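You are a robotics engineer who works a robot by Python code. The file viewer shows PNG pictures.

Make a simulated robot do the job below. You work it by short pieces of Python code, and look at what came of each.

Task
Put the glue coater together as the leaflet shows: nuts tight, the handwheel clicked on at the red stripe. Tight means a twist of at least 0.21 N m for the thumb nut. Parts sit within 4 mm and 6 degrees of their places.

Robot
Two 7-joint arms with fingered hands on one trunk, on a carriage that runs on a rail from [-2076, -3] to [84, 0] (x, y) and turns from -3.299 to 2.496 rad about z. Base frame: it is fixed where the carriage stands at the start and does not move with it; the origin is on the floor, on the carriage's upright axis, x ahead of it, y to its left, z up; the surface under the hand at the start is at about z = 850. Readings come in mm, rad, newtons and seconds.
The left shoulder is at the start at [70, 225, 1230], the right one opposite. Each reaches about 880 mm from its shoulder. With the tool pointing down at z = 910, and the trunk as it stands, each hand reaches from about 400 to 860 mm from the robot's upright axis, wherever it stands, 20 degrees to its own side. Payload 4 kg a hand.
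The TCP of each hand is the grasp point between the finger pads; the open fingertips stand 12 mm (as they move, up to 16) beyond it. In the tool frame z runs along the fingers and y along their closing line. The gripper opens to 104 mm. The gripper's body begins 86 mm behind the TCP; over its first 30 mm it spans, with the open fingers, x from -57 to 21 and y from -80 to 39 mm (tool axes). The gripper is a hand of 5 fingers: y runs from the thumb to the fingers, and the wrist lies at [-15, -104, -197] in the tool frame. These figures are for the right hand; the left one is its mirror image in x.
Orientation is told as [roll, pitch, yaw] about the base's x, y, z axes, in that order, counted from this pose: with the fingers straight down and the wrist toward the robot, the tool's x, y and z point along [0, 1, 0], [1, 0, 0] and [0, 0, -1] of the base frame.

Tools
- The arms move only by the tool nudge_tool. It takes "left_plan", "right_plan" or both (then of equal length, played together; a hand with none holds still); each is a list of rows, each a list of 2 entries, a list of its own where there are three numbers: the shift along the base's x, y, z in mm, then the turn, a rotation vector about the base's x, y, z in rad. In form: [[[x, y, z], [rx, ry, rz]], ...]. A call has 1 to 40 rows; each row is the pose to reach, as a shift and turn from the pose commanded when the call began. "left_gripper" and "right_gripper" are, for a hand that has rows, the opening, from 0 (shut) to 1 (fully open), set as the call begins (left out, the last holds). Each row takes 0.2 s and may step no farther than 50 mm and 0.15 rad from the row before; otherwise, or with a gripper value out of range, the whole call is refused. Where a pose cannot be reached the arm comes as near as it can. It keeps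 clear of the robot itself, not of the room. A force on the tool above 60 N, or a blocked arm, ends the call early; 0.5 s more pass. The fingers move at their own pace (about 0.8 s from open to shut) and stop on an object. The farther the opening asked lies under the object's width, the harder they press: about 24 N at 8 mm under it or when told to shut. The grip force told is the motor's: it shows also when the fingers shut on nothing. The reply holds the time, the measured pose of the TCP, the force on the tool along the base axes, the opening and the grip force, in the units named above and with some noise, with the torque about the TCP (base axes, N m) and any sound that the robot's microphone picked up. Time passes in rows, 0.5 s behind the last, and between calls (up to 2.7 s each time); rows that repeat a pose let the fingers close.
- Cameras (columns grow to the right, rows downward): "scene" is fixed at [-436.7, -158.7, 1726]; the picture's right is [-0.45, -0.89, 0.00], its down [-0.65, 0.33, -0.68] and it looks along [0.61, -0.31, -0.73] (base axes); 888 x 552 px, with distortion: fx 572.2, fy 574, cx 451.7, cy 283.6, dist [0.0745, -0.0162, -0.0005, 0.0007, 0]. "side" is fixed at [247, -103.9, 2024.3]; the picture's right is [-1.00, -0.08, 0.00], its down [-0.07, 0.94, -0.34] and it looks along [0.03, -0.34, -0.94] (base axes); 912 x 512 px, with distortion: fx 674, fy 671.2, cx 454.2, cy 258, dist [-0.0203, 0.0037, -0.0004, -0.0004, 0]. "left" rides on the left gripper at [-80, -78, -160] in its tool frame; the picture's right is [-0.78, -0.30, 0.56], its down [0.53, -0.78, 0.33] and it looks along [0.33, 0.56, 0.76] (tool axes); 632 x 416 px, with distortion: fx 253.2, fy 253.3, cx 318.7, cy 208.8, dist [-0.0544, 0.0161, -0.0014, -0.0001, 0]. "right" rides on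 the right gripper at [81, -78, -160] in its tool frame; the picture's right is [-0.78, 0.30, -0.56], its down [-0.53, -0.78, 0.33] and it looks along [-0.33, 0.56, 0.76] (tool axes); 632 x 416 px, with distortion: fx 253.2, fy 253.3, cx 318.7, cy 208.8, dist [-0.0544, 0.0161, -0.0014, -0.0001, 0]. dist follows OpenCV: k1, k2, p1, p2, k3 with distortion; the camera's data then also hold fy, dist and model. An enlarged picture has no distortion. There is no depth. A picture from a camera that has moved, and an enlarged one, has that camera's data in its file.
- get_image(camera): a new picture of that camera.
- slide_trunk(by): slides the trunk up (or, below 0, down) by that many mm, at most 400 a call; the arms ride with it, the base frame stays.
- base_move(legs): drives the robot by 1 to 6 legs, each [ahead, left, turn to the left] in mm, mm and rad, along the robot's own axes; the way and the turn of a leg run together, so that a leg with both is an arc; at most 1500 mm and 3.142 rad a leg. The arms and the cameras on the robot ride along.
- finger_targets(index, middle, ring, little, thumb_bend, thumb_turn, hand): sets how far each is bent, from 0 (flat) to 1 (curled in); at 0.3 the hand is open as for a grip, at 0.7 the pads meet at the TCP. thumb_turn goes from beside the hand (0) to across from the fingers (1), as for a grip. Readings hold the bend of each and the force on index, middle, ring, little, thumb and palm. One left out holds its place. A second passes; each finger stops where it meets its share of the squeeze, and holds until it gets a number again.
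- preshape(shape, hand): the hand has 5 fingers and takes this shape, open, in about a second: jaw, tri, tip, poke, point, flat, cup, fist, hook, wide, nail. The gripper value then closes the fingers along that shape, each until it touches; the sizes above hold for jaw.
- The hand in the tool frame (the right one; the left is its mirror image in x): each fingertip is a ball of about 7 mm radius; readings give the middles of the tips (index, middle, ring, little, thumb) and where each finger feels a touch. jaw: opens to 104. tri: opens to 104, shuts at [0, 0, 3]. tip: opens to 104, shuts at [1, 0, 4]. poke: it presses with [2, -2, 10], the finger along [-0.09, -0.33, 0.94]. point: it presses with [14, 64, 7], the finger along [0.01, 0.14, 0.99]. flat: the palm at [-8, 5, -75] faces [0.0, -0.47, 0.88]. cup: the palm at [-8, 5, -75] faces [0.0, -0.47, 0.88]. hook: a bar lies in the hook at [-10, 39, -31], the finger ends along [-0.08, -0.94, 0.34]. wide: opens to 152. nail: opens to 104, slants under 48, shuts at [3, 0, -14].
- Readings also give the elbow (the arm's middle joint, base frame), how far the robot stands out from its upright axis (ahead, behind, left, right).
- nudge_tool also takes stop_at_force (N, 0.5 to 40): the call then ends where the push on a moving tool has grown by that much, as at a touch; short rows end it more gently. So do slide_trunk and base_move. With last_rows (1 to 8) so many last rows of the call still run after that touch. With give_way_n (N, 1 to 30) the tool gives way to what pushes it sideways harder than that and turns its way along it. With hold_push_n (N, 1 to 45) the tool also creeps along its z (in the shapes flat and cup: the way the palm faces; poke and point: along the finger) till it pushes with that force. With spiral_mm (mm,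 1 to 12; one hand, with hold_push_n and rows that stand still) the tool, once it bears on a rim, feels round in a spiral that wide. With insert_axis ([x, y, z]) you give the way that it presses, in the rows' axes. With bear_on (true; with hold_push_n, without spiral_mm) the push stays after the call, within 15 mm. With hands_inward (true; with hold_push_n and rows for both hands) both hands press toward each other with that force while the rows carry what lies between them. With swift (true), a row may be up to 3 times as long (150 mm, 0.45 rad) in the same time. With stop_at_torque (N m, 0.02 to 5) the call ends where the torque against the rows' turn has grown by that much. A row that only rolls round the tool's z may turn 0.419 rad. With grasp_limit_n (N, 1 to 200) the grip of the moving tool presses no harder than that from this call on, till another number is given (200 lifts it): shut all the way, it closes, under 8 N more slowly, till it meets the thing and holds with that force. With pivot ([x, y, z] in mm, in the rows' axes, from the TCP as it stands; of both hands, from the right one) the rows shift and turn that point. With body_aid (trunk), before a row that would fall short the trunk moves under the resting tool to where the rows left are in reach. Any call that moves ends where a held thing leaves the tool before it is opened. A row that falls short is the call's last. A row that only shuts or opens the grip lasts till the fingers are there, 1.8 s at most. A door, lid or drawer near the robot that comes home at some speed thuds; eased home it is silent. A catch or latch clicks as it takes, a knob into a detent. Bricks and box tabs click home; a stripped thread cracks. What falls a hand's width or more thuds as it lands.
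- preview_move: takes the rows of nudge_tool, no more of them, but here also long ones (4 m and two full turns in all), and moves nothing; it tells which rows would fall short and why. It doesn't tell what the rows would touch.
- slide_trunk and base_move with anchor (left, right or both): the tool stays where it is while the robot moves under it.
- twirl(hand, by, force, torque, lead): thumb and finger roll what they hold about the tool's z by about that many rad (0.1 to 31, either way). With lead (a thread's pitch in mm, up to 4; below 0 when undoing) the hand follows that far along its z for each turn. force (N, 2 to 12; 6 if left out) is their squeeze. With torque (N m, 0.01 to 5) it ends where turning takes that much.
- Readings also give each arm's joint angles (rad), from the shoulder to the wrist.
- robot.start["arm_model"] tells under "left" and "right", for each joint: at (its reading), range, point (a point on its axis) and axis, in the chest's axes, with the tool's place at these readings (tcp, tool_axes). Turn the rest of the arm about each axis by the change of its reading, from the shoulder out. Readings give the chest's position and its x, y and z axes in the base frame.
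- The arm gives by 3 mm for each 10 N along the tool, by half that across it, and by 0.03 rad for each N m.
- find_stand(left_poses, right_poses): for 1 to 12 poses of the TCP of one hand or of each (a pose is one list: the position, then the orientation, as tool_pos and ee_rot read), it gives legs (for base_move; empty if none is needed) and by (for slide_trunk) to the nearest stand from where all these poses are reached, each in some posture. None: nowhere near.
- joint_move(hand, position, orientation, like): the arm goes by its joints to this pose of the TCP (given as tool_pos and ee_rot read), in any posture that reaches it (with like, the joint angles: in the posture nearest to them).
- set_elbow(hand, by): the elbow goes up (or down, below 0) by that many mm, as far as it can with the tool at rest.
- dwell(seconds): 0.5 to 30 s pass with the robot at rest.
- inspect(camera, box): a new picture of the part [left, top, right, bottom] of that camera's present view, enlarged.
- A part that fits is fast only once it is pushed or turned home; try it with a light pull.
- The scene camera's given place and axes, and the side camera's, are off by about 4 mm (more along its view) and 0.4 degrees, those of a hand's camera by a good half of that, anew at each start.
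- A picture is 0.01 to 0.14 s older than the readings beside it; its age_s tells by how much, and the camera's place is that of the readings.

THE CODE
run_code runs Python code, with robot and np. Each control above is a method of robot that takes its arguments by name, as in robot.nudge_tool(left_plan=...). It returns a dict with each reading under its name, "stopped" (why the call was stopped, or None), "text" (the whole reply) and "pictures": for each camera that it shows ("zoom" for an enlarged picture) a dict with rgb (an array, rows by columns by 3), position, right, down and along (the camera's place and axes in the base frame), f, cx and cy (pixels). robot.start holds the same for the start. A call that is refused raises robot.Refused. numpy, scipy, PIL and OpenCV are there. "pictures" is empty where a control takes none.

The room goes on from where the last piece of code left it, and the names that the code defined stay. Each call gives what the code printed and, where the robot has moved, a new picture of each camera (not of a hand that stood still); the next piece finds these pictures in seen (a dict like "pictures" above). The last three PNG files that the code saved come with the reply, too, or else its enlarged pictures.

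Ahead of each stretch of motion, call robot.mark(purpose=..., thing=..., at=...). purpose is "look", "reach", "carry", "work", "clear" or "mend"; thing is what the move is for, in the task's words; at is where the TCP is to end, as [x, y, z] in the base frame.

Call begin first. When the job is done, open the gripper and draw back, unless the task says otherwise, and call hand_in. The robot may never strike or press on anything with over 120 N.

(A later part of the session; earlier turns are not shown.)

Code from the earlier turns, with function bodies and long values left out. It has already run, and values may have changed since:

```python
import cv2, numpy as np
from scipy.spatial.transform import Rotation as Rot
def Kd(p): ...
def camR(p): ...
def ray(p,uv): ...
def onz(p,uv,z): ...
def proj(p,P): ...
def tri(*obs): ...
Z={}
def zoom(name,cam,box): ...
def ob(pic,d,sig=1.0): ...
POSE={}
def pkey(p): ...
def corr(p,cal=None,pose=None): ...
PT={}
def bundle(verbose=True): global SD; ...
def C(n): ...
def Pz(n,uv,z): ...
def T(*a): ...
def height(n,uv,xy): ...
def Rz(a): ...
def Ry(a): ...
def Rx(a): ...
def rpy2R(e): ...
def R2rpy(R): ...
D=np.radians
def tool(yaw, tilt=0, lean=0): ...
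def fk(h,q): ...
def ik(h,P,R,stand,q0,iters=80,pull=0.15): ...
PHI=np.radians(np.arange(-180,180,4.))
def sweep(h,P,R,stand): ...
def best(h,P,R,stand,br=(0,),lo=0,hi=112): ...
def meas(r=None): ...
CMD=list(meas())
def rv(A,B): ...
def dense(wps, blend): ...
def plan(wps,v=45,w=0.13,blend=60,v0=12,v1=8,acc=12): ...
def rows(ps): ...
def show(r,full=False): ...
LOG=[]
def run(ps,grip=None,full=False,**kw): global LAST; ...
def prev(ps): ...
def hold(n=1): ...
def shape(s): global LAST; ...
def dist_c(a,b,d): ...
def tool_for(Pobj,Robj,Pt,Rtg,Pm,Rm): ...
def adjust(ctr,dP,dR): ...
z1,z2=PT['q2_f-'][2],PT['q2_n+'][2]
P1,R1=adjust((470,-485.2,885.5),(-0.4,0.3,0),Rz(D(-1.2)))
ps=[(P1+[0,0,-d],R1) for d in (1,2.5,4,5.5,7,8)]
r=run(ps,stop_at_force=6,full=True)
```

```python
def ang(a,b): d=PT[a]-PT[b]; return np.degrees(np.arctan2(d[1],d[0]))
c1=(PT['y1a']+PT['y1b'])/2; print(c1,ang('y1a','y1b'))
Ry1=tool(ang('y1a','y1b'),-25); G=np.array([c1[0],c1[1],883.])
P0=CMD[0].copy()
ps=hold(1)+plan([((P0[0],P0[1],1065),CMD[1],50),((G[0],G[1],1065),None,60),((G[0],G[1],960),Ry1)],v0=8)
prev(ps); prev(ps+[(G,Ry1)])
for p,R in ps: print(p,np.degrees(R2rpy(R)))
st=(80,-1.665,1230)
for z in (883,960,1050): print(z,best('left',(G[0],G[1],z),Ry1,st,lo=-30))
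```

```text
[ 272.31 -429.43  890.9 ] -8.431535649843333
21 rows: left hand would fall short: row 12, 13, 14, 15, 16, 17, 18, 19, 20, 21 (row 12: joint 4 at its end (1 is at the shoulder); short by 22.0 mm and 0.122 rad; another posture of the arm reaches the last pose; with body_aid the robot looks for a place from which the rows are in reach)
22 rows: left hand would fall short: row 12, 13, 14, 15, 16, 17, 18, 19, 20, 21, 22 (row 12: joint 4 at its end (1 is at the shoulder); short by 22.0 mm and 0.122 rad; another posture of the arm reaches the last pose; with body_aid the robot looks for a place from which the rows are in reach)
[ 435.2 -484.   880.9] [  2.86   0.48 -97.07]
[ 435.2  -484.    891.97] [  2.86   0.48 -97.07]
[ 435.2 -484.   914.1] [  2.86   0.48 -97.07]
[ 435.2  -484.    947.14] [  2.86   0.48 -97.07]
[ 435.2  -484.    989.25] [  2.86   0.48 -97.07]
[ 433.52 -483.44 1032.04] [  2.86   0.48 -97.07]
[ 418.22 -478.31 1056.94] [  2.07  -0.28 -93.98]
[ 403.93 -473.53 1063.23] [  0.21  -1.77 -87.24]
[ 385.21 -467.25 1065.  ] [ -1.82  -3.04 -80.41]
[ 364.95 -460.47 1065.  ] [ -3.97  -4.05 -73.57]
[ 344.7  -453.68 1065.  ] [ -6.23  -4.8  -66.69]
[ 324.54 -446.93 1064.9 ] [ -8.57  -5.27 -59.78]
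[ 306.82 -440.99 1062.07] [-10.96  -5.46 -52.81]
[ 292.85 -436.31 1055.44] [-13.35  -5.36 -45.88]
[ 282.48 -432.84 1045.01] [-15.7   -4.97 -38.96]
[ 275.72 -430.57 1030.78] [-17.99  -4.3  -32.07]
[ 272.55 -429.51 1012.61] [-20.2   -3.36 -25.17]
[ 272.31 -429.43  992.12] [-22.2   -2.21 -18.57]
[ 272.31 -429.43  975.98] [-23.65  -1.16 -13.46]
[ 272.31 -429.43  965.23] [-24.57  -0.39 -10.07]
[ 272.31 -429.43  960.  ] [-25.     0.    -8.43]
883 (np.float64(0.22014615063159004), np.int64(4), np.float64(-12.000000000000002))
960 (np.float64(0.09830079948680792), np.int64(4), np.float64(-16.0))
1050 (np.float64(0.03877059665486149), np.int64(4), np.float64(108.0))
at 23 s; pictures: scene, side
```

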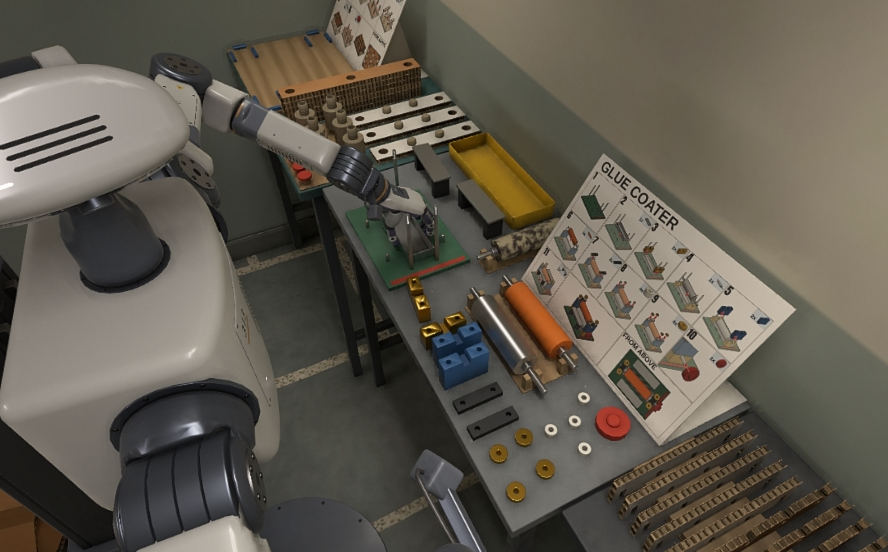

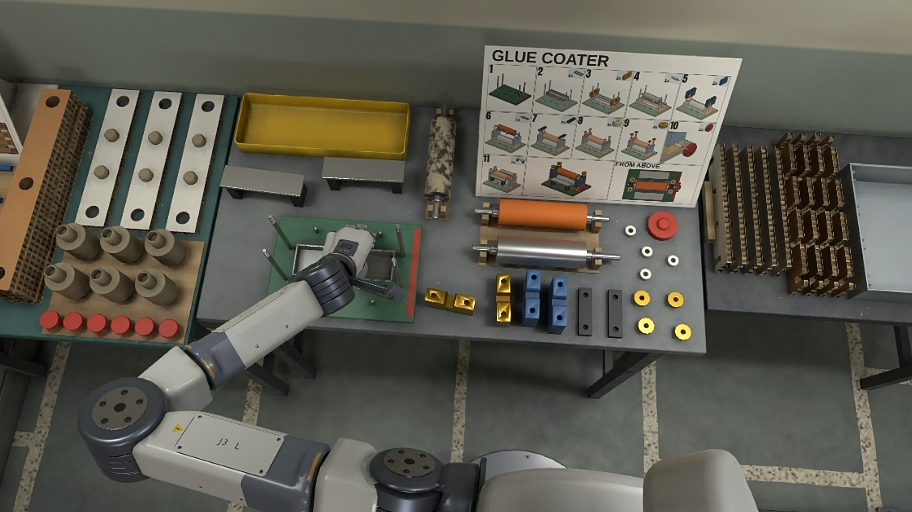

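```python
rest={'y1P':(G,Ry1),'y1H':(G+[0,0,70],Ry1),'y1C':((285,-435,1065),tool(-60,-25)),'y1U':((574,-484,1060),tool(-90,-25)),'y1Q':((574,-484,893),tool(-90,-25)),
'y2P':((178,-439,883),tool(-88,-25)),'y2U':((230,-460,1060),tool(-90,-25)),'y2U2':((364,-484,1060),tool(-90,-25)),'bU':((200,-460,1080),tool(-90)),'b2P':((82,-433,903),tool(-90)),'plP':((-25,-433,860),tool(-90)),
'n4':((-144,-406,860),tool(-90)),'n4b':((-144,-406,860),tool(-120)),'sp':((-133,-542,860),tool(-90)),'hwP':((-115,-610,862),tool(-90,-20)),'hwQ':((320,-485,895),tool(-90,70)),'T1':((633,-627,900),tool(-94)),'T2':((450,-664,900),tool(-90)),'nB':((574,-514,1005),tool(-90))}
for zc in (1330,1380,1410,1440):
    print(zc,' '.join(f"{k}:{v[0]:.2f}j{v[1]}@{v[2]:.0f}" for k,v in {k:best('left',P,R,(80,-1.665,zc)) for k,(P,R) in rest.items()}.items()))
for zc in (1380,1410):
  for k in ('y1P','y1H'):
    q,m,el=sweep('left',*rest[k],(80,-1.665,zc))
    print(zc,k,' '.join(f"{np.degrees(PHI[i]):.0f}:{m[0,i].min():.2f}j{m[0,i].argmin()+1}" for i in range(42,74,3)))
```

```text
1330 y1P:0.38j6@0 y1H:0.24j6@112 y1C:-0.05j4@0 y1U:0.79j1@60 y1Q:0.95j1@56 y2P:0.42j4@4 y2U:0.14j4@0 y2U2:0.35j4@24 bU:0.13j4@56 b2P:0.50j4@88 plP:0.52j6@80 n4:0.20j2@52 n4b:0.36j2@56 sp:0.18j2@64 hwP:0.37j2@72 hwQ:0.50j2@8 T1:0.89j4@20 T2:1.21j4@76 nB:0.75j4@52
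1380 y1P:0.49j2@0 y1H:0.33j6@0 y1C:0.03j4@0 y1U:0.82j1@60 y1Q:1.01j1@56 y2P:0.57j4@12 y2U:0.21j4@0 y2U2:0.41j4@16 bU:0.18j4@0 b2P:0.60j6@16 plP:0.54j2@56 n4:0.18j2@48 n4b:0.34j2@52 sp:0.11j2@64 hwP:0.28j2@72 hwQ:0.51j6@12 T1:0.71j4@0 T2:1.14j4@60 nB:0.82j4@48
1410 y1P:0.53j6@4 y1H:0.41j6@0 y1C:0.09j4@0 y1U:0.84j1@60 y1Q:1.05j6@56 y2P:0.66j4@20 y2U:0.26j4@0 y2U2:0.46j4@16 bU:0.22j4@0 b2P:0.66j6@24 plP:0.52j2@56 n4:0.15j2@48 n4b:0.31j2@52 sp:0.04j2@60 hwP:0.21j2@68 hwQ:0.51j2@12 T1:0.56j4@0 T2:1.04j4@52 nB:0.87j4@48
1440 y1P:0.56j6@8 y1H:0.48j6@0 y1C:0.15j4@0 y1U:0.88j6@56 y1Q:0.93j4@40 y2P:0.76j4@32 y2U:0.32j4@0 y2U2:0.52j4@12 bU:0.26j4@0 b2P:0.71j6@32 plP:0.49j2@52 n4:0.12j2@44 n4b:0.28j2@48 sp:-9.00j0@0 hwP:-9.00j0@0 hwQ:0.52j2@16 T1:0.28j4@0 T2:0.92j4@44 nB:0.93j4@44
1380 y1P -12:0.33j2 0:0.49j2 12:0.39j6 24:0.29j6 36:0.22j6 48:0.17j6 60:0.15j6 72:-0.01j7 84:-0.09j7 96:0.08j7 108:0.23j7
1380 y1H -12:0.31j2 0:0.33j6 12:0.22j6 24:0.12j6 36:0.04j6 48:-0.01j6 60:-0.02j6 72:0.00j6 84:-0.11j7 96:0.07j7 108:0.23j7
1410 y1P -12:0.34j2 0:0.49j2 12:0.46j6 24:0.37j6 36:0.29j6 48:0.24j6 60:0.15j7 72:-0.03j7 84:-0.08j7 96:0.08j7 108:0.23j7
1410 y1H -12:0.32j2 0:0.41j6 12:0.29j6 24:0.19j6 36:0.12j6 48:0.07j6 60:0.05j6 72:0.01j7 84:-0.10j7 96:0.07j7 108:0.23j7
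at 23 s; pictures: none, as the robot has not moved
```

```python
rest2=dict(rest); rest2['y1C']=((330,-460,1060),tool(-70,-25)); rest2['y1H']=(G+[0,0,60],Ry1)
rs=[]
for x in [-120,-80,-40,0,40,80]:
    for hd in [-1.1,-1.25,-1.4,-1.55,-1.665,-1.8]:
        for zc in [1230,1280,1330,1380,1420]:
            b={k:best('left',P,R,(x,hd,zc),lo=36,hi=92) for k,(P,R) in rest2.items()}
            rs.append((min(v[0] for v in b.values()),(x,hd,zc),b))
rs.sort(key=lambda a:-a[0])
for a in rs[:6]: print(round(a[0],2),a[1],' '.join(f"{k}:{v[0]:.2f}j{v[1]}@{v[2]:.0f}" for k,v in a[2].items()))
rs.sort(key=lambda a:-min(v[0] for k,v in a[2].items() if k[0]=='y' or k[0]=='b'))
print()
for a in rs[:6]: print(round(a[0],2),a[1],' '.join(f"{k}:{v[0]:.2f}j{v[1]}@{v[2]:.0f}" for k,v in a[2].items()))
```

```text
0.15 (40, -1.665, 1380) y1P:0.32j6@36 y1H:0.17j6@36 y1C:0.22j4@36 y1U:0.82j6@60 y1Q:0.99j4@60 y2P:0.56j4@36 y2U:0.23j4@36 y2U2:0.48j4@36 bU:0.15j4@36 b2P:0.55j4@36 plP:0.61j2@80 n4:0.31j2@48 n4b:0.46j2@52 sp:0.27j2@64 hwP:0.42j2@72 hwQ:0.36j6@36 T1:0.41j4@36 T2:1.05j4@48 nB:0.93j4@56
0.14 (80, -1.8, 1420) y1P:0.32j6@36 y1H:0.17j6@36 y1C:0.19j4@36 y1U:0.72j6@48 y1Q:0.93j1@48 y2P:0.63j4@36 y2U:0.21j4@36 y2U2:0.42j4@36 bU:0.14j4@36 b2P:0.62j6@36 plP:0.62j2@44 n4:0.28j2@52 n4b:0.44j2@56 sp:0.24j2@64 hwP:0.42j2@72 hwQ:0.30j6@36 T1:0.62j4@36 T2:1.12j4@56 nB:0.85j4@44
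0.09 (0, -1.665, 1330) y1P:0.31j6@36 y1H:0.15j6@36 y1C:0.21j4@36 y1U:0.77j6@64 y1Q:0.96j4@68 y2P:0.43j4@36 y2U:0.20j4@36 y2U2:0.51j4@36 bU:0.09j4@36 b2P:0.37j4@36 plP:0.56j6@88 n4:0.43j6@68 n4b:0.59j2@60 sp:0.44j2@68 hwP:0.61j2@76 hwQ:0.40j6@36 T1:0.27j4@36 T2:1.10j4@52 nB:0.90j6@60
0.07 (80, -1.8, 1380) y1P:0.22j6@36 y1H:0.07j6@36 y1C:0.11j4@36 y1U:0.68j1@52 y1Q:0.88j1@48 y2P:0.50j4@36 y2U:0.13j4@36 y2U2:0.36j4@36 bU:0.08j4@36 b2P:0.53j4@88 plP:0.57j6@84 n4:0.31j2@52 n4b:0.47j2@56 sp:0.31j2@68 hwP:0.50j2@76 hwQ:0.24j6@36 T1:0.81j4@36 T2:1.24j4@64 nB:0.78j4@44
0.07 (0, -1.55, 1280) y1P:0.16j6@36 y1H:0.07j7@88 y1C:0.23j4@36 y1U:0.90j5@80 y1Q:0.99j6@72 y2P:0.37j4@36 y2U:0.23j4@36 y2U2:0.53j4@44 bU:0.16j4@56 b2P:0.34j4@36 plP:0.56j6@92 n4:0.34j2@60 n4b:0.49j2@60 sp:0.33j2@68 hwP:0.49j2@76 hwQ:0.34j6@36 T1:0.38j4@36 T2:1.10j4@64 nB:0.99j4@76
0.07 (80, -1.665, 1380) y1P:0.22j6@36 y1H:0.07j6@36 y1C:0.17j4@36 y1U:0.82j1@60 y1Q:1.01j1@56 y2P:0.57j4@36 y2U:0.21j4@36 y2U2:0.41j4@36 bU:0.18j4@36 b2P:0.59j6@88 plP:0.54j2@56 n4:0.18j2@48 n4b:0.34j2@52 sp:0.11j2@64 hwP:0.28j2@72 hwQ:0.27j6@36 T1:0.71j4@36 T2:1.14j4@60 nB:0.82j4@48

-9 (40, -1.25, 1420) y1P:0.47j6@36 y1H:0.32j6@36 y1C:0.54j4@36 y1U:1.05j6@72 y1Q:0.35j4@36 y2P:0.93j2@76 y2U:0.58j4@36 y2U2:0.81j4@40 bU:0.52j4@56 b2P:0.57j2@56 plP:0.25j2@44 n4:-0.09j2@36 n4b:0.05j2@36 sp:-9.00j0@0 hwP:-9.00j0@0 hwQ:0.44j2@56 T1:-9.00j0@0 T2:-9.00j0@0 nB:1.19j4@72
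-9 (80, -1.1, 1420) y1P:0.46j6@36 y1H:0.31j6@36 y1C:0.62j4@36 y1U:1.07j4@72 y1Q:0.34j4@36 y2P:0.70j2@64 y2U:0.70j4@40 y2U2:0.89j4@52 bU:0.62j2@76 b2P:0.33j2@48 plP:0.01j2@36 n4:-9.00j0@0 n4b:-0.25j2@36 sp:-9.00j0@0 hwP:-9.00j0@0 hwQ:0.16j2@52 T1:-9.00j0@0 T2:-9.00j0@0 nB:1.05j2@88
-9 (40, -1.4, 1420) y1P:0.44j6@36 y1H:0.29j6@36 y1C:0.43j4@36 y1U:1.07j5@76 y1Q:0.63j4@36 y2P:0.84j4@40 y2U:0.47j4@36 y2U2:0.70j4@36 bU:0.40j4@36 b2P:0.71j2@60 plP:0.39j2@48 n4:0.04j2@36 n4b:0.19j2@44 sp:-9.00j0@0 hwP:-9.00j0@0 hwQ:0.50j6@36 T1:-9.00j0@0 T2:0.48j4@36 nB:1.16j4@68
-9 (0, -1.4, 1380) y1P:0.42j6@36 y1H:0.27j6@36 y1C:0.42j4@36 y1U:0.98j6@76 y1Q:0.57j4@36 y2P:0.72j4@36 y2U:0.43j4@36 y2U2:0.71j4@40 bU:0.33j4@40 b2P:0.67j4@36 plP:0.53j2@52 n4:0.20j2@40 n4b:0.33j2@48 sp:0.05j2@56 hwP:0.13j2@68 hwQ:0.52j6@36 T1:-9.00j0@0 T2:0.56j4@36 nB:1.21j4@80
-9 (0, -1.55, 1420) y1P:0.52j6@36 y1H:0.37j6@36 y1C:0.40j4@36 y1U:0.99j5@76 y1Q:0.46j4@36 y2P:0.76j4@36 y2U:0.40j4@36 y2U2:0.68j4@36 bU:0.27j4@36 b2P:0.68j4@36 plP:0.64j2@56 n4:0.30j2@44 n4b:0.44j2@52 sp:0.19j2@60 hwP:0.29j2@68 hwQ:0.54j6@36 T1:-9.00j0@0 T2:0.63j4@36 nB:1.19j4@72
-9 (40, -1.55, 1420) y1P:0.42j6@36 y1H:0.27j6@36 y1C:0.35j4@36 y1U:1.06j6@76 y1Q:0.77j4@36 y2P:0.75j4@36 y2U:0.37j4@36 y2U2:0.60j4@36 bU:0.29j4@36 b2P:0.72j6@36 plP:0.52j2@52 n4:0.17j2@44 n4b:0.32j2@48 sp:0.01j2@60 hwP:0.12j2@68 hwQ:0.45j6@36 T1:-9.00j0@0 T2:0.77j4@36 nB:1.06j4@60
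at 23 s; pictures: none, as the robot has not moved
```

```python
for st in [(0,-1.665,1400),(0,-1.665,1420),(-20,-1.665,1400),(-10,-1.6,1400),(-30,-1.665,1380)]:
    print(st,' '.join(f"{k}:{v[0]:.2f}j{v[1]}@{v[2]:.0f}" for k,v in {k:best('left',P,R,st,lo=36,hi=92) for k,(P,R) in rest2.items()}.items()))
    for k in ('y1P','y1H'):
        q,m,el=sweep('left',*rest2[k],st)
        print('    ',k,' '.join(f"{np.degrees(PHI[i]):.0f}:{m[0,i].min():.2f}j{m[0,i].argmin()+1}" for i in range(45,74,3)))
```

```text
(0, -1.665, 1400) y1P:0.49j6@36 y1H:0.34j6@36 y1C:0.31j4@36 y1U:0.87j1@68 y1Q:0.67j4@36 y2P:0.64j4@36 y2U:0.30j4@36 y2U2:0.60j4@36 bU:0.16j4@36 b2P:0.55j4@36 plP:0.68j6@36 n4:0.42j2@48 n4b:0.56j2@56 sp:0.37j2@64 hwP:0.51j2@72 hwQ:0.49j6@36 T1:-9.00j0@0 T2:0.88j4@36 nB:0.99j6@56
     y1P 0:0.42j2 12:0.58j2 24:0.57j6 36:0.49j6 48:0.42j6 60:0.38j6 72:0.20j7 84:0.03j7 96:-0.13j7 108:0.04j7
     y1H 0:0.42j2 12:0.42j4 24:0.42j6 36:0.34j6 48:0.28j6 60:0.24j6 72:0.23j6 84:0.06j7 96:-0.12j7 108:0.02j7
(0, -1.665, 1420) y1P:0.53j6@36 y1H:0.39j6@36 y1C:0.35j4@36 y1U:0.90j6@68 y1Q:0.54j4@36 y2P:0.71j4@36 y2U:0.34j4@36 y2U2:0.63j4@36 bU:0.19j4@36 b2P:0.61j4@36 plP:0.71j6@44 n4:0.40j2@48 n4b:0.55j2@52 sp:0.35j2@64 hwP:0.48j2@72 hwQ:0.52j6@36 T1:-9.00j0@0 T2:0.79j4@36 nB:1.02j1@56
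     y1P 0:0.42j2 12:0.58j2 24:0.62j6 36:0.53j6 48:0.47j6 60:0.36j7 72:0.19j7 84:0.02j7 96:-0.13j7 108:0.04j7
     y1H 0:0.42j2 12:0.48j4 24:0.47j6 36:0.39j6 48:0.33j6 60:0.29j6 72:0.24j7 84:0.05j7 96:-0.13j7 108:0.03j7
(-20, -1.665, 1400) y1P:0.55j6@36 y1H:0.40j6@36 y1C:0.35j4@36 y1U:0.89j6@72 y1Q:0.49j4@36 y2P:0.65j4@36 y2U:0.33j4@36 y2U2:0.65j4@40 bU:0.16j4@36 b2P:0.53j4@36 plP:0.70j6@36 n4:0.48j2@48 n4b:0.62j2@56 sp:0.44j2@68 hwP:0.57j2@76 hwQ:0.55j6@36 T1:-9.00j0@0 T2:0.81j4@36 nB:1.01j1@60
     y1P 0:0.39j2 12:0.56j2 24:0.60j4 36:0.55j6 48:0.48j6 60:0.43j6 72:0.27j7 84:0.09j7 96:-0.08j7 108:-0.02j7
     y1H 0:0.39j2 12:0.42j4 24:0.42j4 36:0.40j6 48:0.34j6 60:0.30j6 72:0.28j6 84:0.13j7 96:-0.05j7 108:-0.04j7
(-10, -1.6, 1400) y1P:0.50j6@36 y1H:0.36j6@36 y1C:0.36j4@36 y1U:0.96j6@76 y1Q:0.56j4@36 y2P:0.68j4@36 y2U:0.35j4@36 y2U2:0.65j4@36 bU:0.21j4@36 b2P:0.58j4@36 plP:0.69j6@76 n4:0.39j2@48 n4b:0.53j2@52 sp:0.32j2@64 hwP:0.45j2@72 hwQ:0.53j6@36 T1:-9.00j0@0 T2:0.77j4@36 nB:1.16j4@92
     y1P 0:0.43j2 12:0.59j2 24:0.58j6 36:0.50j6 48:0.44j6 60:0.40j6 72:0.24j7 84:0.07j7 96:-0.11j7 108:-0.00j7
     y1H 0:0.43j2 12:0.45j4 24:0.43j6 36:0.36j6 48:0.30j6 60:0.26j6 72:0.25j6 84:0.10j7 96:-0.08j7 108:-0.02j7
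(-30, -1.665, 1380) y1P:0.53j6@36 y1H:0.36j4@36 y1C:0.34j4@36 y1U:0.86j6@72 y1Q:0.53j4@36 y2P:0.60j4@36 y2U:0.31j4@36 y2U2:0.64j4@40 bU:0.14j4@36 b2P:0.47j4@36 plP:0.66j6@36 n4:0.51j2@44 n4b:0.66j2@56 sp:0.49j2@68 hwP:0.63j2@76 hwQ:0.56j6@36 T1:-9.00j0@0 T2:0.85j4@36 nB:1.00j6@60
     y1P 0:0.38j2 12:0.54j4 24:0.54j4 36:0.53j6 48:0.46j6 60:0.42j6 72:0.32j7 84:0.14j7 96:-0.04j7 108:-0.06j7
     y1H 0:0.36j4 12:0.36j4 24:0.36j4 36:0.36j4 48:0.32j6 60:0.28j6 72:0.27j6 84:0.18j7 96:-0.01j7 108:-0.09j7
at 23 s; pictures: none, as the robot has not moved
```

```python
robot.mark(purpose='clear',thing='tray',at=[435,-484,1051])
r=run(hold(1),grip=0.72)
LAST=robot.slide_trunk(by=170); CMD[0]=CMD[0]+[0,0,170]; show(LAST,True)
robot.mark(purpose='reach',thing='brass bearing block',at=[272,-429,883])
h=-1.665; LAST=robot.base_move(legs=[[-95*np.cos(h),95*np.sin(h),0]]); CMD[0]=CMD[0]+[-95,0,0]; show(LAST,True); print(LAST['robot x, y, heading'],LAST['chest axes'])
CMD[:]=meas()
ps=plan([((G[0]+15,G[1]-5,1050),None,40),((G[0],G[1],1000),None,40),((G[0],G[1],950),Ry1)],v0=8); prev(ps)
for p,R in ps: print(p,np.degrees(R2rpy(R)))
zoom('s8','side',[262,200,482,325])
```

```text
t 24.3 stop: None | P [ 435.  -484.   880.6] dP [-0.2  0.  -0.3] dR(mrad) [-3.07  2.25  0.15] | F [-0.1, -0.4, -0.7] T [-0.03, -0.03, 0.01] | w 75.6 gf 0.0 [0.0, 0.0, 0.1, 0.0, 0.0, 0.1]
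   > left_mean force: [0.04, 0.04, 0.17]
   > right_mean force: [-0.12, 0.06, -0.38]
   > left joints allow a turn about the tool's z of: [0.349, -2.269]
t 27.0 stop: None | P [ 435.2 -484.8 1049.7] dP [ 0.  -0.8 -1.2] dR(mrad) [-3.07  2.25  0.15] | F [0.4, -0.1, 0.0] T [0.01, -0.01, 0.01] | w 75.3 gf 0.0 [0.0, 0.1, 0.0, 0.1, 0.0, 0.0]
   tips [[-6.5, 45.6, 4.0], [10.0, 45.3, 3.9], [27.7, 45.6, -0.4], [42.1, 44.9, -12.5], [0.1, -45.1, 3.5]] bend [0.41, 0.41, 0.41, 0.42, 0.41, 0.99] 
   q [0.545, 1.522, -1.035, 2.105, 0.684, -0.737, 0.937] elbow [632.6, -152.8, 1377.6] chest [82.0, 0.4, 1398.8]
t 28.8 stop: None | P [ 340.7 -482.3 1050.1] dP [ 0.5  1.7 -0.8] dR(mrad) [-3.07  2.25  1.15] | F [-0.4, 0.7, 0.1] T [0.0, 0.02, 0.0] | w 75.3 gf 0.1 [0.0, 0.1, 0.0, 0.0, 0.1, 0.1]
   tips [[-6.5, 45.6, 4.0], [10.0, 45.3, 3.9], [27.7, 45.6, -0.4], [42.1, 44.9, -12.5], [0.1, -45.1, 3.5]] bend [0.41, 0.41, 0.41, 0.42, 0.41, 0.99] 
   q [0.546, 1.524, -1.033, 2.105, 0.684, -0.737, 0.937] elbow [537.7, -146.9, 1376.7] chest [-14.8, -0.1, 1398.8]
[-14.2, -3.4, -1.665] [[-0.0933, -0.9956, 0.0001], [0.9956, -0.0933, -0.0007], [0.0007, 0.0, 1.0]]
16 rows: every row is in reach
[ 338.11 -479.97 1050.1 ] [  2.31  -0.14 -95.27]
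[ 333.   -475.4  1050.09] [  1.4   -0.94 -91.84]
[ 325.39 -468.58 1050.07] [ -0.03  -2.02 -86.72]
[ 315.62 -459.82 1050.05] [ -2.01  -3.22 -80.09]
[ 305.65 -450.88 1050.01] [ -4.16  -4.2  -73.26]
[ 296.63 -443.14 1047.97] [ -6.42  -4.92 -66.4 ]
[ 289.19 -437.36 1042.66] [ -8.75  -5.37 -59.51]
[ 283.35 -433.56 1034.13] [-11.1   -5.53 -52.63]
[ 279.04 -431.67 1022.36] [-13.47  -5.41 -45.72]
[ 275.89 -430.63 1009.46] [-15.81  -5.   -38.83]
[ 273.73 -429.9   996.4 ] [-18.08  -4.32 -31.96]
[ 272.55 -429.51  983.18] [-20.24  -3.38 -25.13]
[ 272.31 -429.43  970.15] [-22.23  -2.21 -18.53]
[ 272.31 -429.43  960.05] [-23.67  -1.17 -13.45]
[ 272.31 -429.43  953.31] [-24.57  -0.4  -10.08]
[ 272.31 -429.43  950.  ] [-25.     0.    -8.43]
at 29 s; pictures: scene, right, left, side, 090_zoom.png
```

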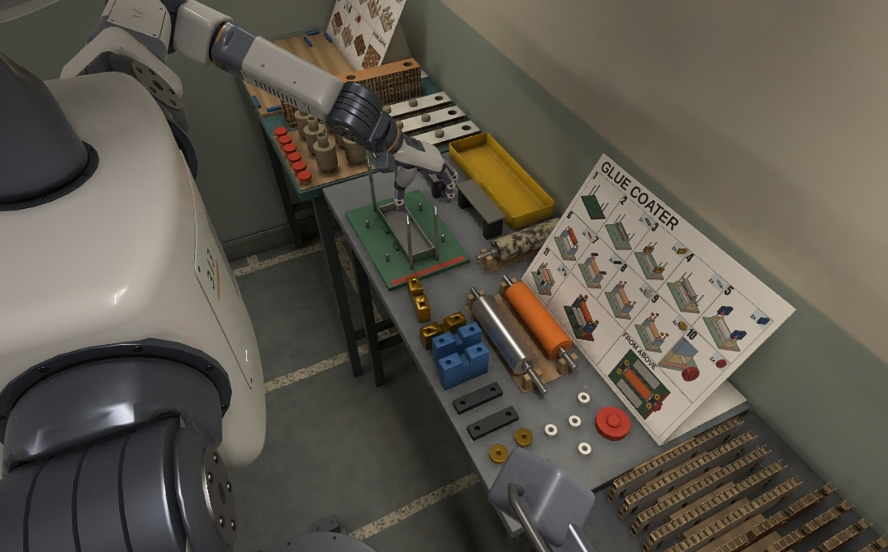

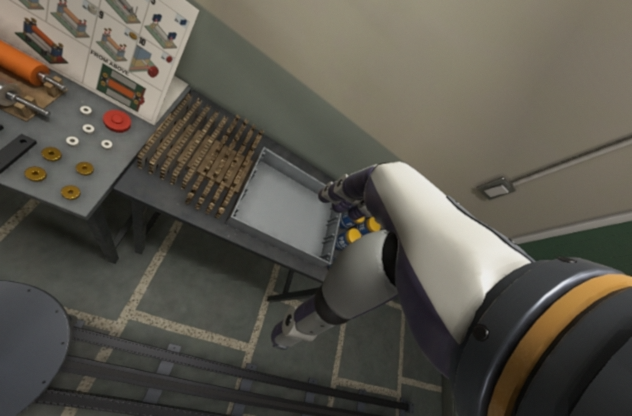

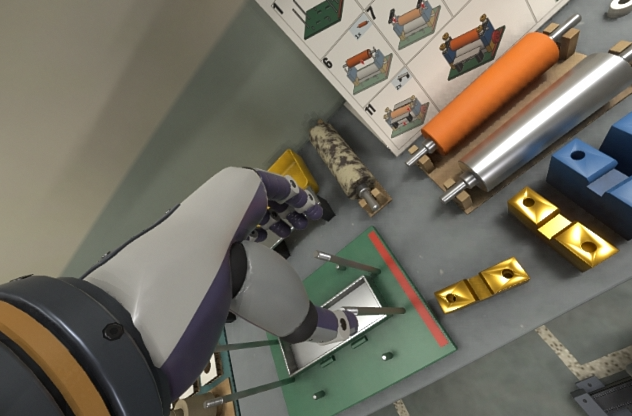

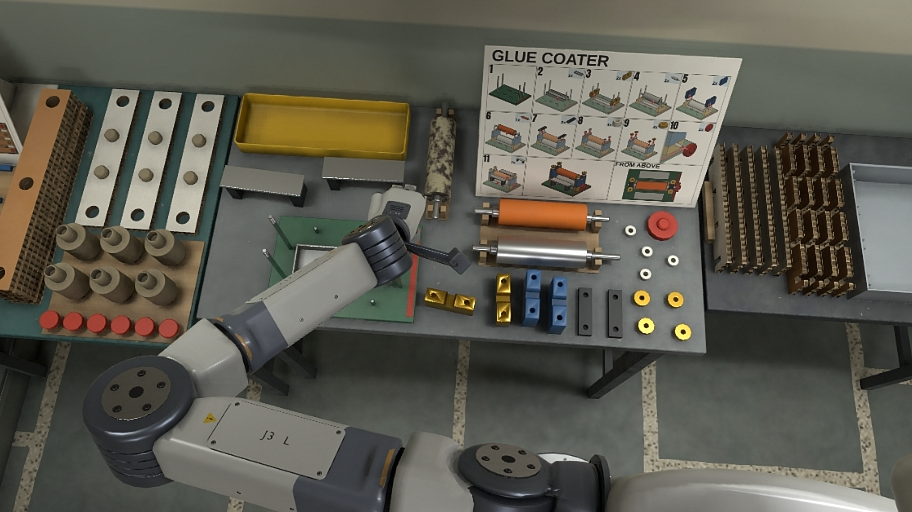

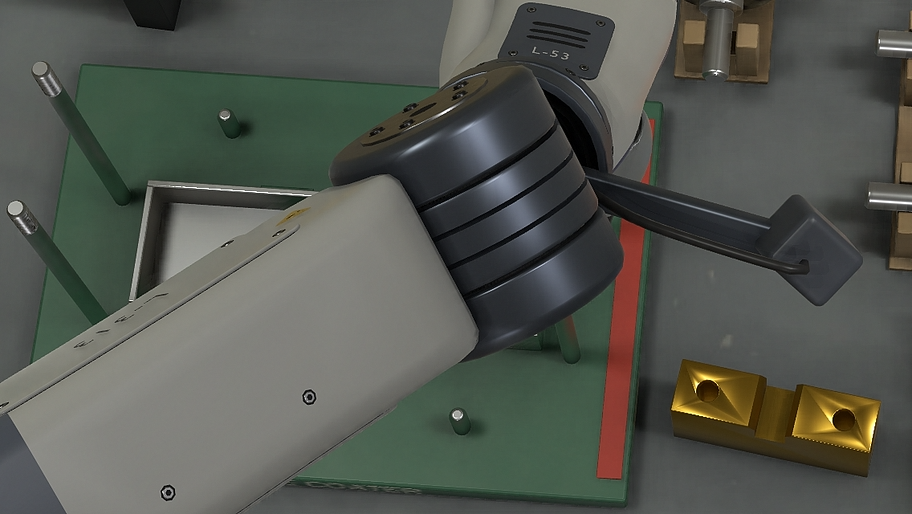

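```python
r4=[l for l in LOG if abs(l[2]['time']-14.7)<0.2][0][2]; P4,R4_=meas(r4)
for nm,a,b in [('mcpI',(360,292),(288,104)),('mcpM',(378,243),(343,90)),('mcpR',(372,196),(392,68)),('mcpL',(355,157),(421,43)),('pipI',(430,318),(321,216)),('pipM',(459,278),(377,216)),('pipR',(446,232),(417,185)),('pipL',(413,187),(441,134)),('dipI',(437,335),(328,268))]:
    X,e=T(('s4',a),('c4',b)); print(nm,R4_.T@(X-P4),e)
r5=[l for l in LOG if abs(l[2]['time']-19.4)<0.2][0][2]; P5,R5=meas(r5)
for nm,a,b in [('thIP',(311,345),(374,259)),('idxPIP',(226,112),(554,200)),('idxDIP',(262,141),(551,239)),('thMCP',(235,365),(358,200)),('thenar',(175,305),(382,165))]:
    X,e=T(('l5',a),('c5',b)); print(nm,R5.T@(X-P5),e)
X,e=T(('s5',(628,376)),('c5',(282,127))); print('cam box',R5.T@(X-P5),e)
for nm,u in [('mcpI',(526,130)),('root',(383,130)),('cuff',(300,50)),('palm edge',(440,138)),('back',(470,45))]:
    o,v=ray(C('c5'),u); o=R5.T@(o-P5); v=R5.T@v; print(nm,[o+v*(x-o[0])/v[0] for x in(-20,0,15)])
zoom('l8a','left',[400,130,632,320]); zoom('l8b','left',[400,10,632,215])
```

```text
mcpI [-13.64  32.14 -79.87] [0.6, 0.6]
mcpM [  7.94  37.84 -82.85] [0.3, 0.3]
mcpR [ 30.92  31.81 -82.04] [0.8, 0.8]
mcpL [ 48.39  22.04 -82.98] [0.3, 0.3]
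pipI [-11.44  50.56 -38.7 ] [0.5, 0.5]
pipM [  8.23  61.08 -38.49] [0.6, 0.6]
pipR [ 29.37  53.22 -41.37] [0.6, 0.6]
pipL [ 47.31  38.51 -50.88] [0.4, 0.4]
dipI [-9.66 45.39 -9.86] [0.7, 0.7]
thIP [ -8.82 -41.01 -17.32] [0.0, 0.0]
idxPIP [-15.33  43.52 -34.82] [0.4, 0.4]
idxDIP [-13.77  42.04  -9.78] [0.2, 0.2]
thMCP [ -1.89 -44.47 -48.43] [0.2, 0.2]
thenar [ -6.14 -32.56 -70.55] [0.6, 0.6]
cam box [ -84.27  -86.77 -169.88] [0.0, 0.0]
mcpI [array([-20.  ,  30.25, -84.6 ]), array([  0.  ,  35.79, -66.79]), array([ 15.  ,  39.94, -53.43])]
root [array([ -20.  ,  -33.74, -101.67]), array([  0.  , -29.69, -84.26]), array([ 15.  , -26.65, -71.2 ])]
cuff [array([ -20.  ,  -65.56, -153.48]), array([   0.  ,  -62.25, -137.26]), array([  15.  ,  -59.76, -125.1 ])]
palm edge [array([-20.  ,  -8.84, -90.46]), array([  0.  ,  -4.2 , -72.78]), array([ 15.  ,  -0.73, -59.53])]
back [array([ -20.  ,    6.95, -137.99]), array([   0.  ,   11.95, -121.42]), array([  15.  ,   15.7 , -108.99])]
at 29 s; pictures: 092_zoom.png, 093_zoom.png
```

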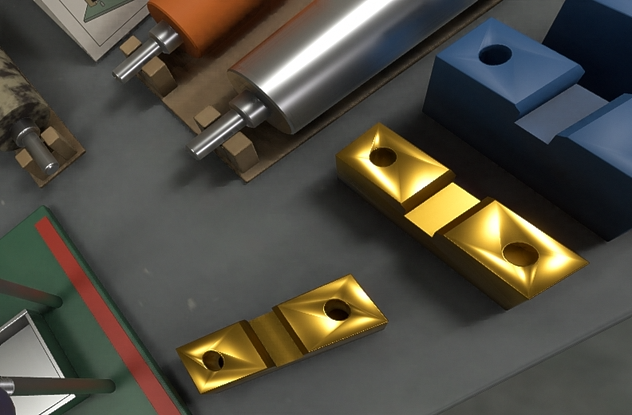

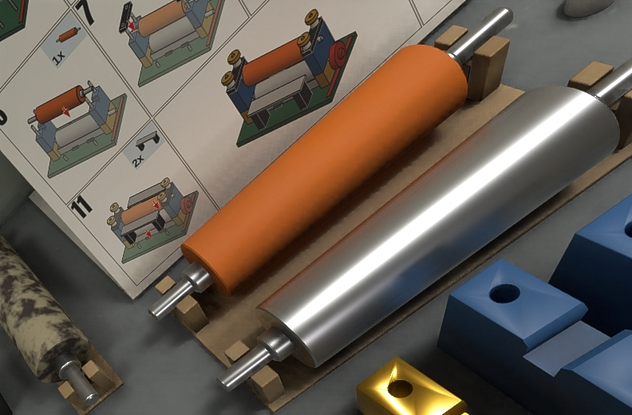

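```python
ob('l8a',{'y1a':(213.5,360),'y1b':(337,310),'y2b':(383,157),'y2a':(519.5,255.5),'b1b':(494,54.5),'cD':(46,207)},1.0)
bundle(False)
def handmodel(w,tips=None):
    f=(w-62)/42; yt=w/2+7; S=[];N=[]
    def chain(nm,pts,rs):
        for i in range(len(pts)-1):
            for t in np.linspace(0,1,5): S.append(np.r_[(1-t)*np.array(pts[i])+t*np.array(pts[i+1]),(1-t)*rs[i]+t*rs[i+1]]); N.append(nm+str(i))
    tp=[(-6,yt,4),(11,yt,4.3),(27.5,yt+1,0.3),(43,yt-2,-12-7*max(f,0)),(0,-yt-1,2.5)] if tips is None else tips
    for i,(nm,m,p,d) in enumerate([('index',(-13,24,-78),(-9,44,-35),(-7,42,-10)),('middle',(8,29,-81),(9,53,-36),(10,46,-12)),('ring',(30,24,-80),(29,46,-39),(28,43,-15)),('little',(48,15,-80),(46,33,-49),(44,35,-28))]):
        chain(nm,[m,np.array(p)+f*np.array([0,12,-5]),np.array(d)+f*np.array([0,17,-2]),tp[i]],[11,9.5,8.5,7.3])
    chain('thumb',[(0,-28,-92),np.array([-3,-35,-68])+f*np.array([0,-7,-2]),np.array([-1,-45,-48])+f*np.array([0,-11,-4]),np.array([0,-41,-17])+f*np.array([0,-17,-3]),tp[4]],[20,20,12,9.5,7.3])
    for x in(-6,16,40): chain('palm',[(x,14,-92),(x,-45,-128)],[18,19])
    chain('cuff',[(15,-62,-142),(15,-104,-197)],[36,54]); chain('cam',[(0,-88,-172),(-60,-86,-170)],[11,11]); S.append(np.array([-84,-86,-170,30])); N.append('cambox')
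    return np.array(S),N
def box(c,half,yaw=0): return ('b',np.array(c,float),np.array(half,float),Rz(D(yaw)))
def cyl(a,b,r): return ('c',np.array(a,float),np.array(b,float),r)
def sdf(o,X):
    if o[0]=='b':
        q=np.abs((X-o[1])@o[3])-o[2]; return np.linalg.norm(np.maximum(q,0),axis=1)+np.minimum(q.max(1),0)
    a,b,r=o[1:]; L=np.linalg.norm(b-a); u=(b-a)/L; t=(X-a)@u; q=np.c_[np.linalg.norm(X-a-np.outer(t,u),axis=1)-r,np.abs(t-L/2)-L/2]
    return np.linalg.norm(np.maximum(q,0),axis=1)+np.minimum(q.max(1),0)
TZ=850.5; BZ=860.5
W={'bench':box((270,-600,TZ-20),(450,230,20)),'base':box((469,-484.5,BZ-5),(134.5,93.5,5)),'tray':box((469,-485.5,BZ+11),(90,30,11))}
for k in 'ABCD': p=PT[k+'t']; W['stud'+k]=cyl((p[0],p[1],BZ),p,4); p=PT['pin'+k]; W['pin'+k]=cyl((p[0],p[1],BZ),p,4)
def blk(k,h,z0=None):
    c=(PT[k+'a']+PT[k+'b'])/2; return box((c[0],c[1],TZ+h/2),(44,12,h/2),ang(k+'a',k+'b'))
W.update(y1=blk('y1',40),y2=blk('y2',40),b1=blk('b1',62.5),b2=blk('b2',62.5),p1=blk('p1',10),p2=blk('p2',10))
W['steel']=cyl((35,-531,885),(195,-531,885),25.5); W['steelS']=cyl((-29,-531,885),(238,-531,885),9)
W['orange']=cyl((35,-605,885),(195,-605,885),27); W['orangeS']=cyl((-9,-605,885),(238,-605,885),9)
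for x in(12,219):
    for y in(-531,-605): W[f'post{x}{y}']=box((x,y,870),(6,19,21))
W['board']=box((116,-568,852),(112,64,2)); W['dirty']=cyl((290,-578,885),(290,-820,885),28)
W['T1']=box((632.5,-627,878),(76,22,28),-4); W['T2']=box((450,-663.5,878),(76,22,28),0.8)
W['yellow']=box((545,-775,875),(165,55,25))
W['leaf']=('b',np.array([33,-735,982.]),np.array([212,2,150.]),Rx(np.arctan2(146,259)))
for k in ('sp1','sp2','sp3','sp4'): p=PT[k]; W[k]=cyl((p[0],p[1],TZ),p,11)
for k in ('n1','n2','n3','n4'): p=PT[k]; W[k]=cyl((p[0],p[1],TZ),p,15.3)
p=PT['hw']; W['hw']=cyl((p[0],p[1],TZ),(p[0],p[1],TZ+15),28)
def clear(ps,w,skip=(),n=5,held=None,tips=None,start=True):
    S,N=handmodel(w,tips)
    if held is not None: S=np.vstack([S,held]); N=N+['HELD']*len(held)
    pp=([tuple(CMD)] if start else [])+list(ps); res={}
    for i in range(max(1,len(pp)-1)):
        a,b=pp[i],pp[min(i+1,len(pp)-1)]
        for t in np.linspace(0,1,5):
            P=(1-t)*np.array(a[0])+t*np.array(b[0]); R=Rot.from_rotvec(t*rv(b[1],a[1])).as_matrix()@a[1]; X=S[:,:3]@R.T+P
            for k,o in W.items():
                if k in skip: continue
                d=sdf(o,X)-S[:,3]; j=d.argmin()
                if k not in res or d[j]<res[k][0]: res[k]=(d[j],N[j],i+1)
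    print('clearance:',' | '.join(f'{k} {v[0]:.1f} {v[1]} r{v[2]}' for k,v in sorted(res.items(),key=lambda a:a[1][0])[:n]))
c1=(PT['y1a']+PT['y1b'])/2; G=np.array([c1[0],c1[1],883.]); Ry1=tool(ang('y1a','y1b'),-25); print(G)
clear(ps,102)
ps=plan([((G[0]-2,G[1]-4,1058),None,40),((G[0],G[1],1000),tool(-22,-22),40),((G[0],G[1],945),Ry1)],v0=10); clear(ps,100); prev(ps)
clear([ps[-1],(G,Ry1)],100,start=False,n=7)
```

```text
outlier c_base tr2 [1.42 2.76]
  outlier r_base At [ 2.49 -2.2 ]
  outlier s6 q2_f- [-4.15 -0.38]
cost 95.2 n 311
[ 272.49 -429.37  883.  ]
clearance: studC 15.0 ring2 r10 | studD 36.9 ring2 r4 | y1 44.2 ring2 r16 | y2 54.5 thumb3 r16 | base 70.3 ring2 r16
clearance: studC 21.0 middle1 r13 | studD 39.0 ring2 r3 | y1 39.3 ring2 r16 | y2 50.4 thumb3 r16 | base 65.3 ring2 r16
16 rows: every row is in reach
clearance: base 3.4 ring2 r1 | y1 4.8 thumb3 r1 | bench 13.3 ring2 r1 | y2 17.3 thumb3 r1 | studC 26.4 index1 r1 | tray 44.8 index2 r1 | pinC 62.8 middle1 r1
at 29 s; pictures: scene, side
```

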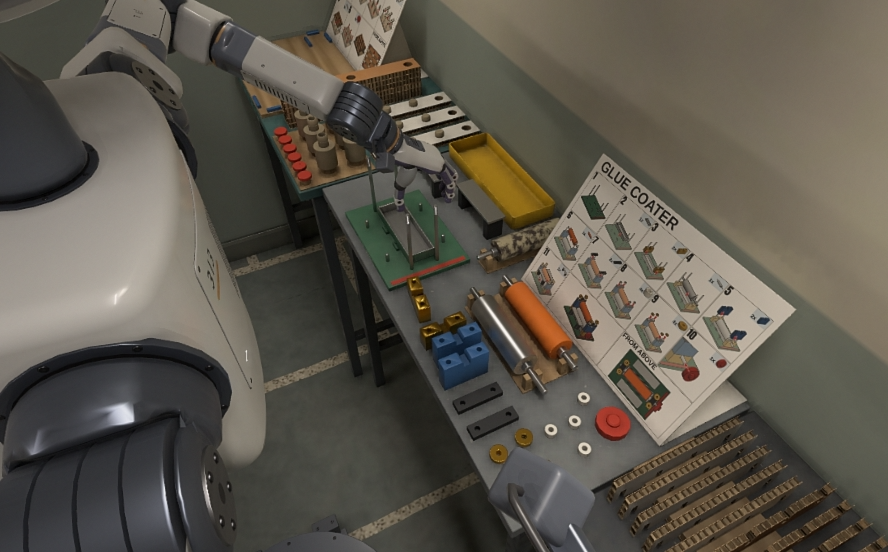

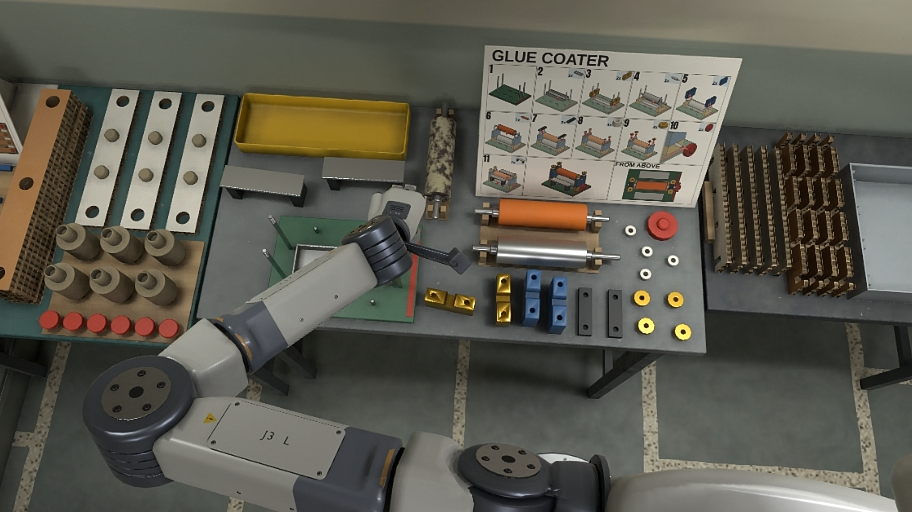

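```python
robot.mark(purpose='reach',thing='brass bearing block',at=[272,-429,883])
ps=plan([((G[0]-2,G[1]-4,1058),None,40),((G[0],G[1],995),tool(-20,-22),40),((G[0],G[1],922),Ry1)],v0=10,v1=6,acc=9); clear(ps,101)
r=run(ps,grip=0.98,full=True)
p=zoom('l9','left',[240,170,440,350]); print(proj(C('l9'),[PT['y1a'],PT['y1b'],PT['y2a'],PT['y2b']]))
```

```text
clearance: y1 19.3 middle2 r17 | studC 20.8 middle1 r13 | y2 30.6 thumb3 r17 | studD 39.2 ring2 r4 | base 42.3 ring2 r17
t 32.6 stop: None | P [ 272.3 -431.3  922.2] dP [-0.19 -1.93  0.2 ] dR(mrad) [ 0.33 -0.05  2.77] | F [-0.6, 0.5, 0.0] T [0.01, -0.01, 0.0] | w 97.0 gf 0.1 [0.1, 0.0, 0.0, 0.0, 0.0, 0.0]
   > left joints allow a turn about the tool's z of: [2.443, -1.222]
   tips [[-6.3, 58.1, 3.3], [10.5, 58.8, 4.4], [26.2, 58.0, 0.6], [43.2, 57.1, -19.2], [-0.4, -59.2, 1.5]] bend [0.32, 0.31, 0.31, 0.31, 0.33, 0.97] 
   q [0.239, 0.911, -1.072, 2.032, -0.033, -1.702, 2.738] elbow [454.6, -175.2, 1186.3] chest [-14.8, 0.4, 1400.3]
[[261.94 163.94]
 [311.18 310.09]
 [368.47 551.45]
 [540.33 434.92]]
at 33 s; pictures: scene, left, side, 097_zoom.png
```

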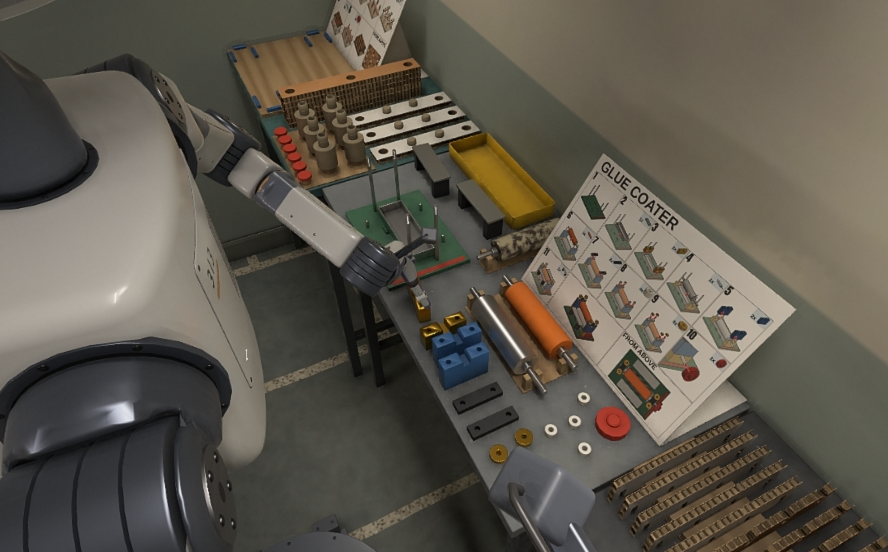

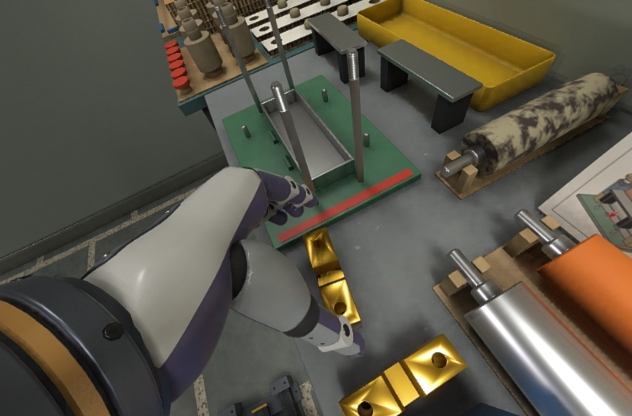

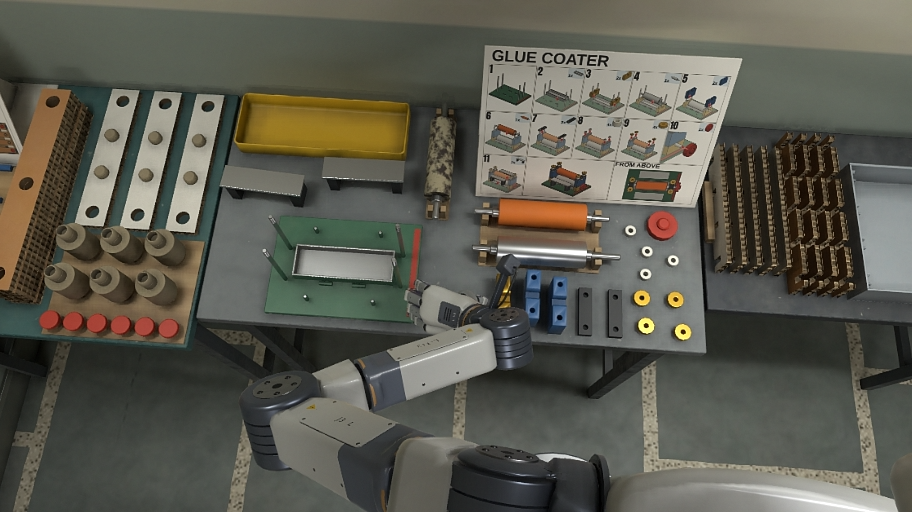

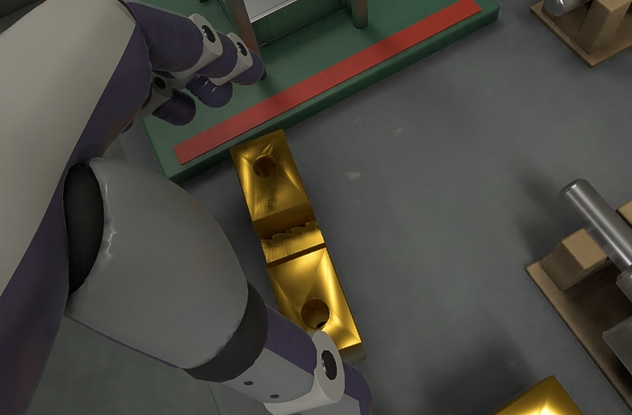

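```python
zoom('l9b','left',[215,35,425,200]); zoom('l9c','left',[300,5,500,140]); zoom('l9d','left',[330,200,632,416])
print(proj(C('l9b'),[PT[k] for k in('Ct','Dt','pinA','pinB','pinD','Db','cD','cB','cA')]))
```

```text
[[202.01 126.  ]
 [391.85  42.68]
 [125.6  232.22]
 [323.37 142.76]
 [426.9  252.04]
 [412.85 365.68]
 [562.37 348.14]
 [316.03 105.78]
 [ 70.67 215.05]]
at 33 s; pictures: 099_zoom.png, 100_zoom.png, 101_zoom.png
```

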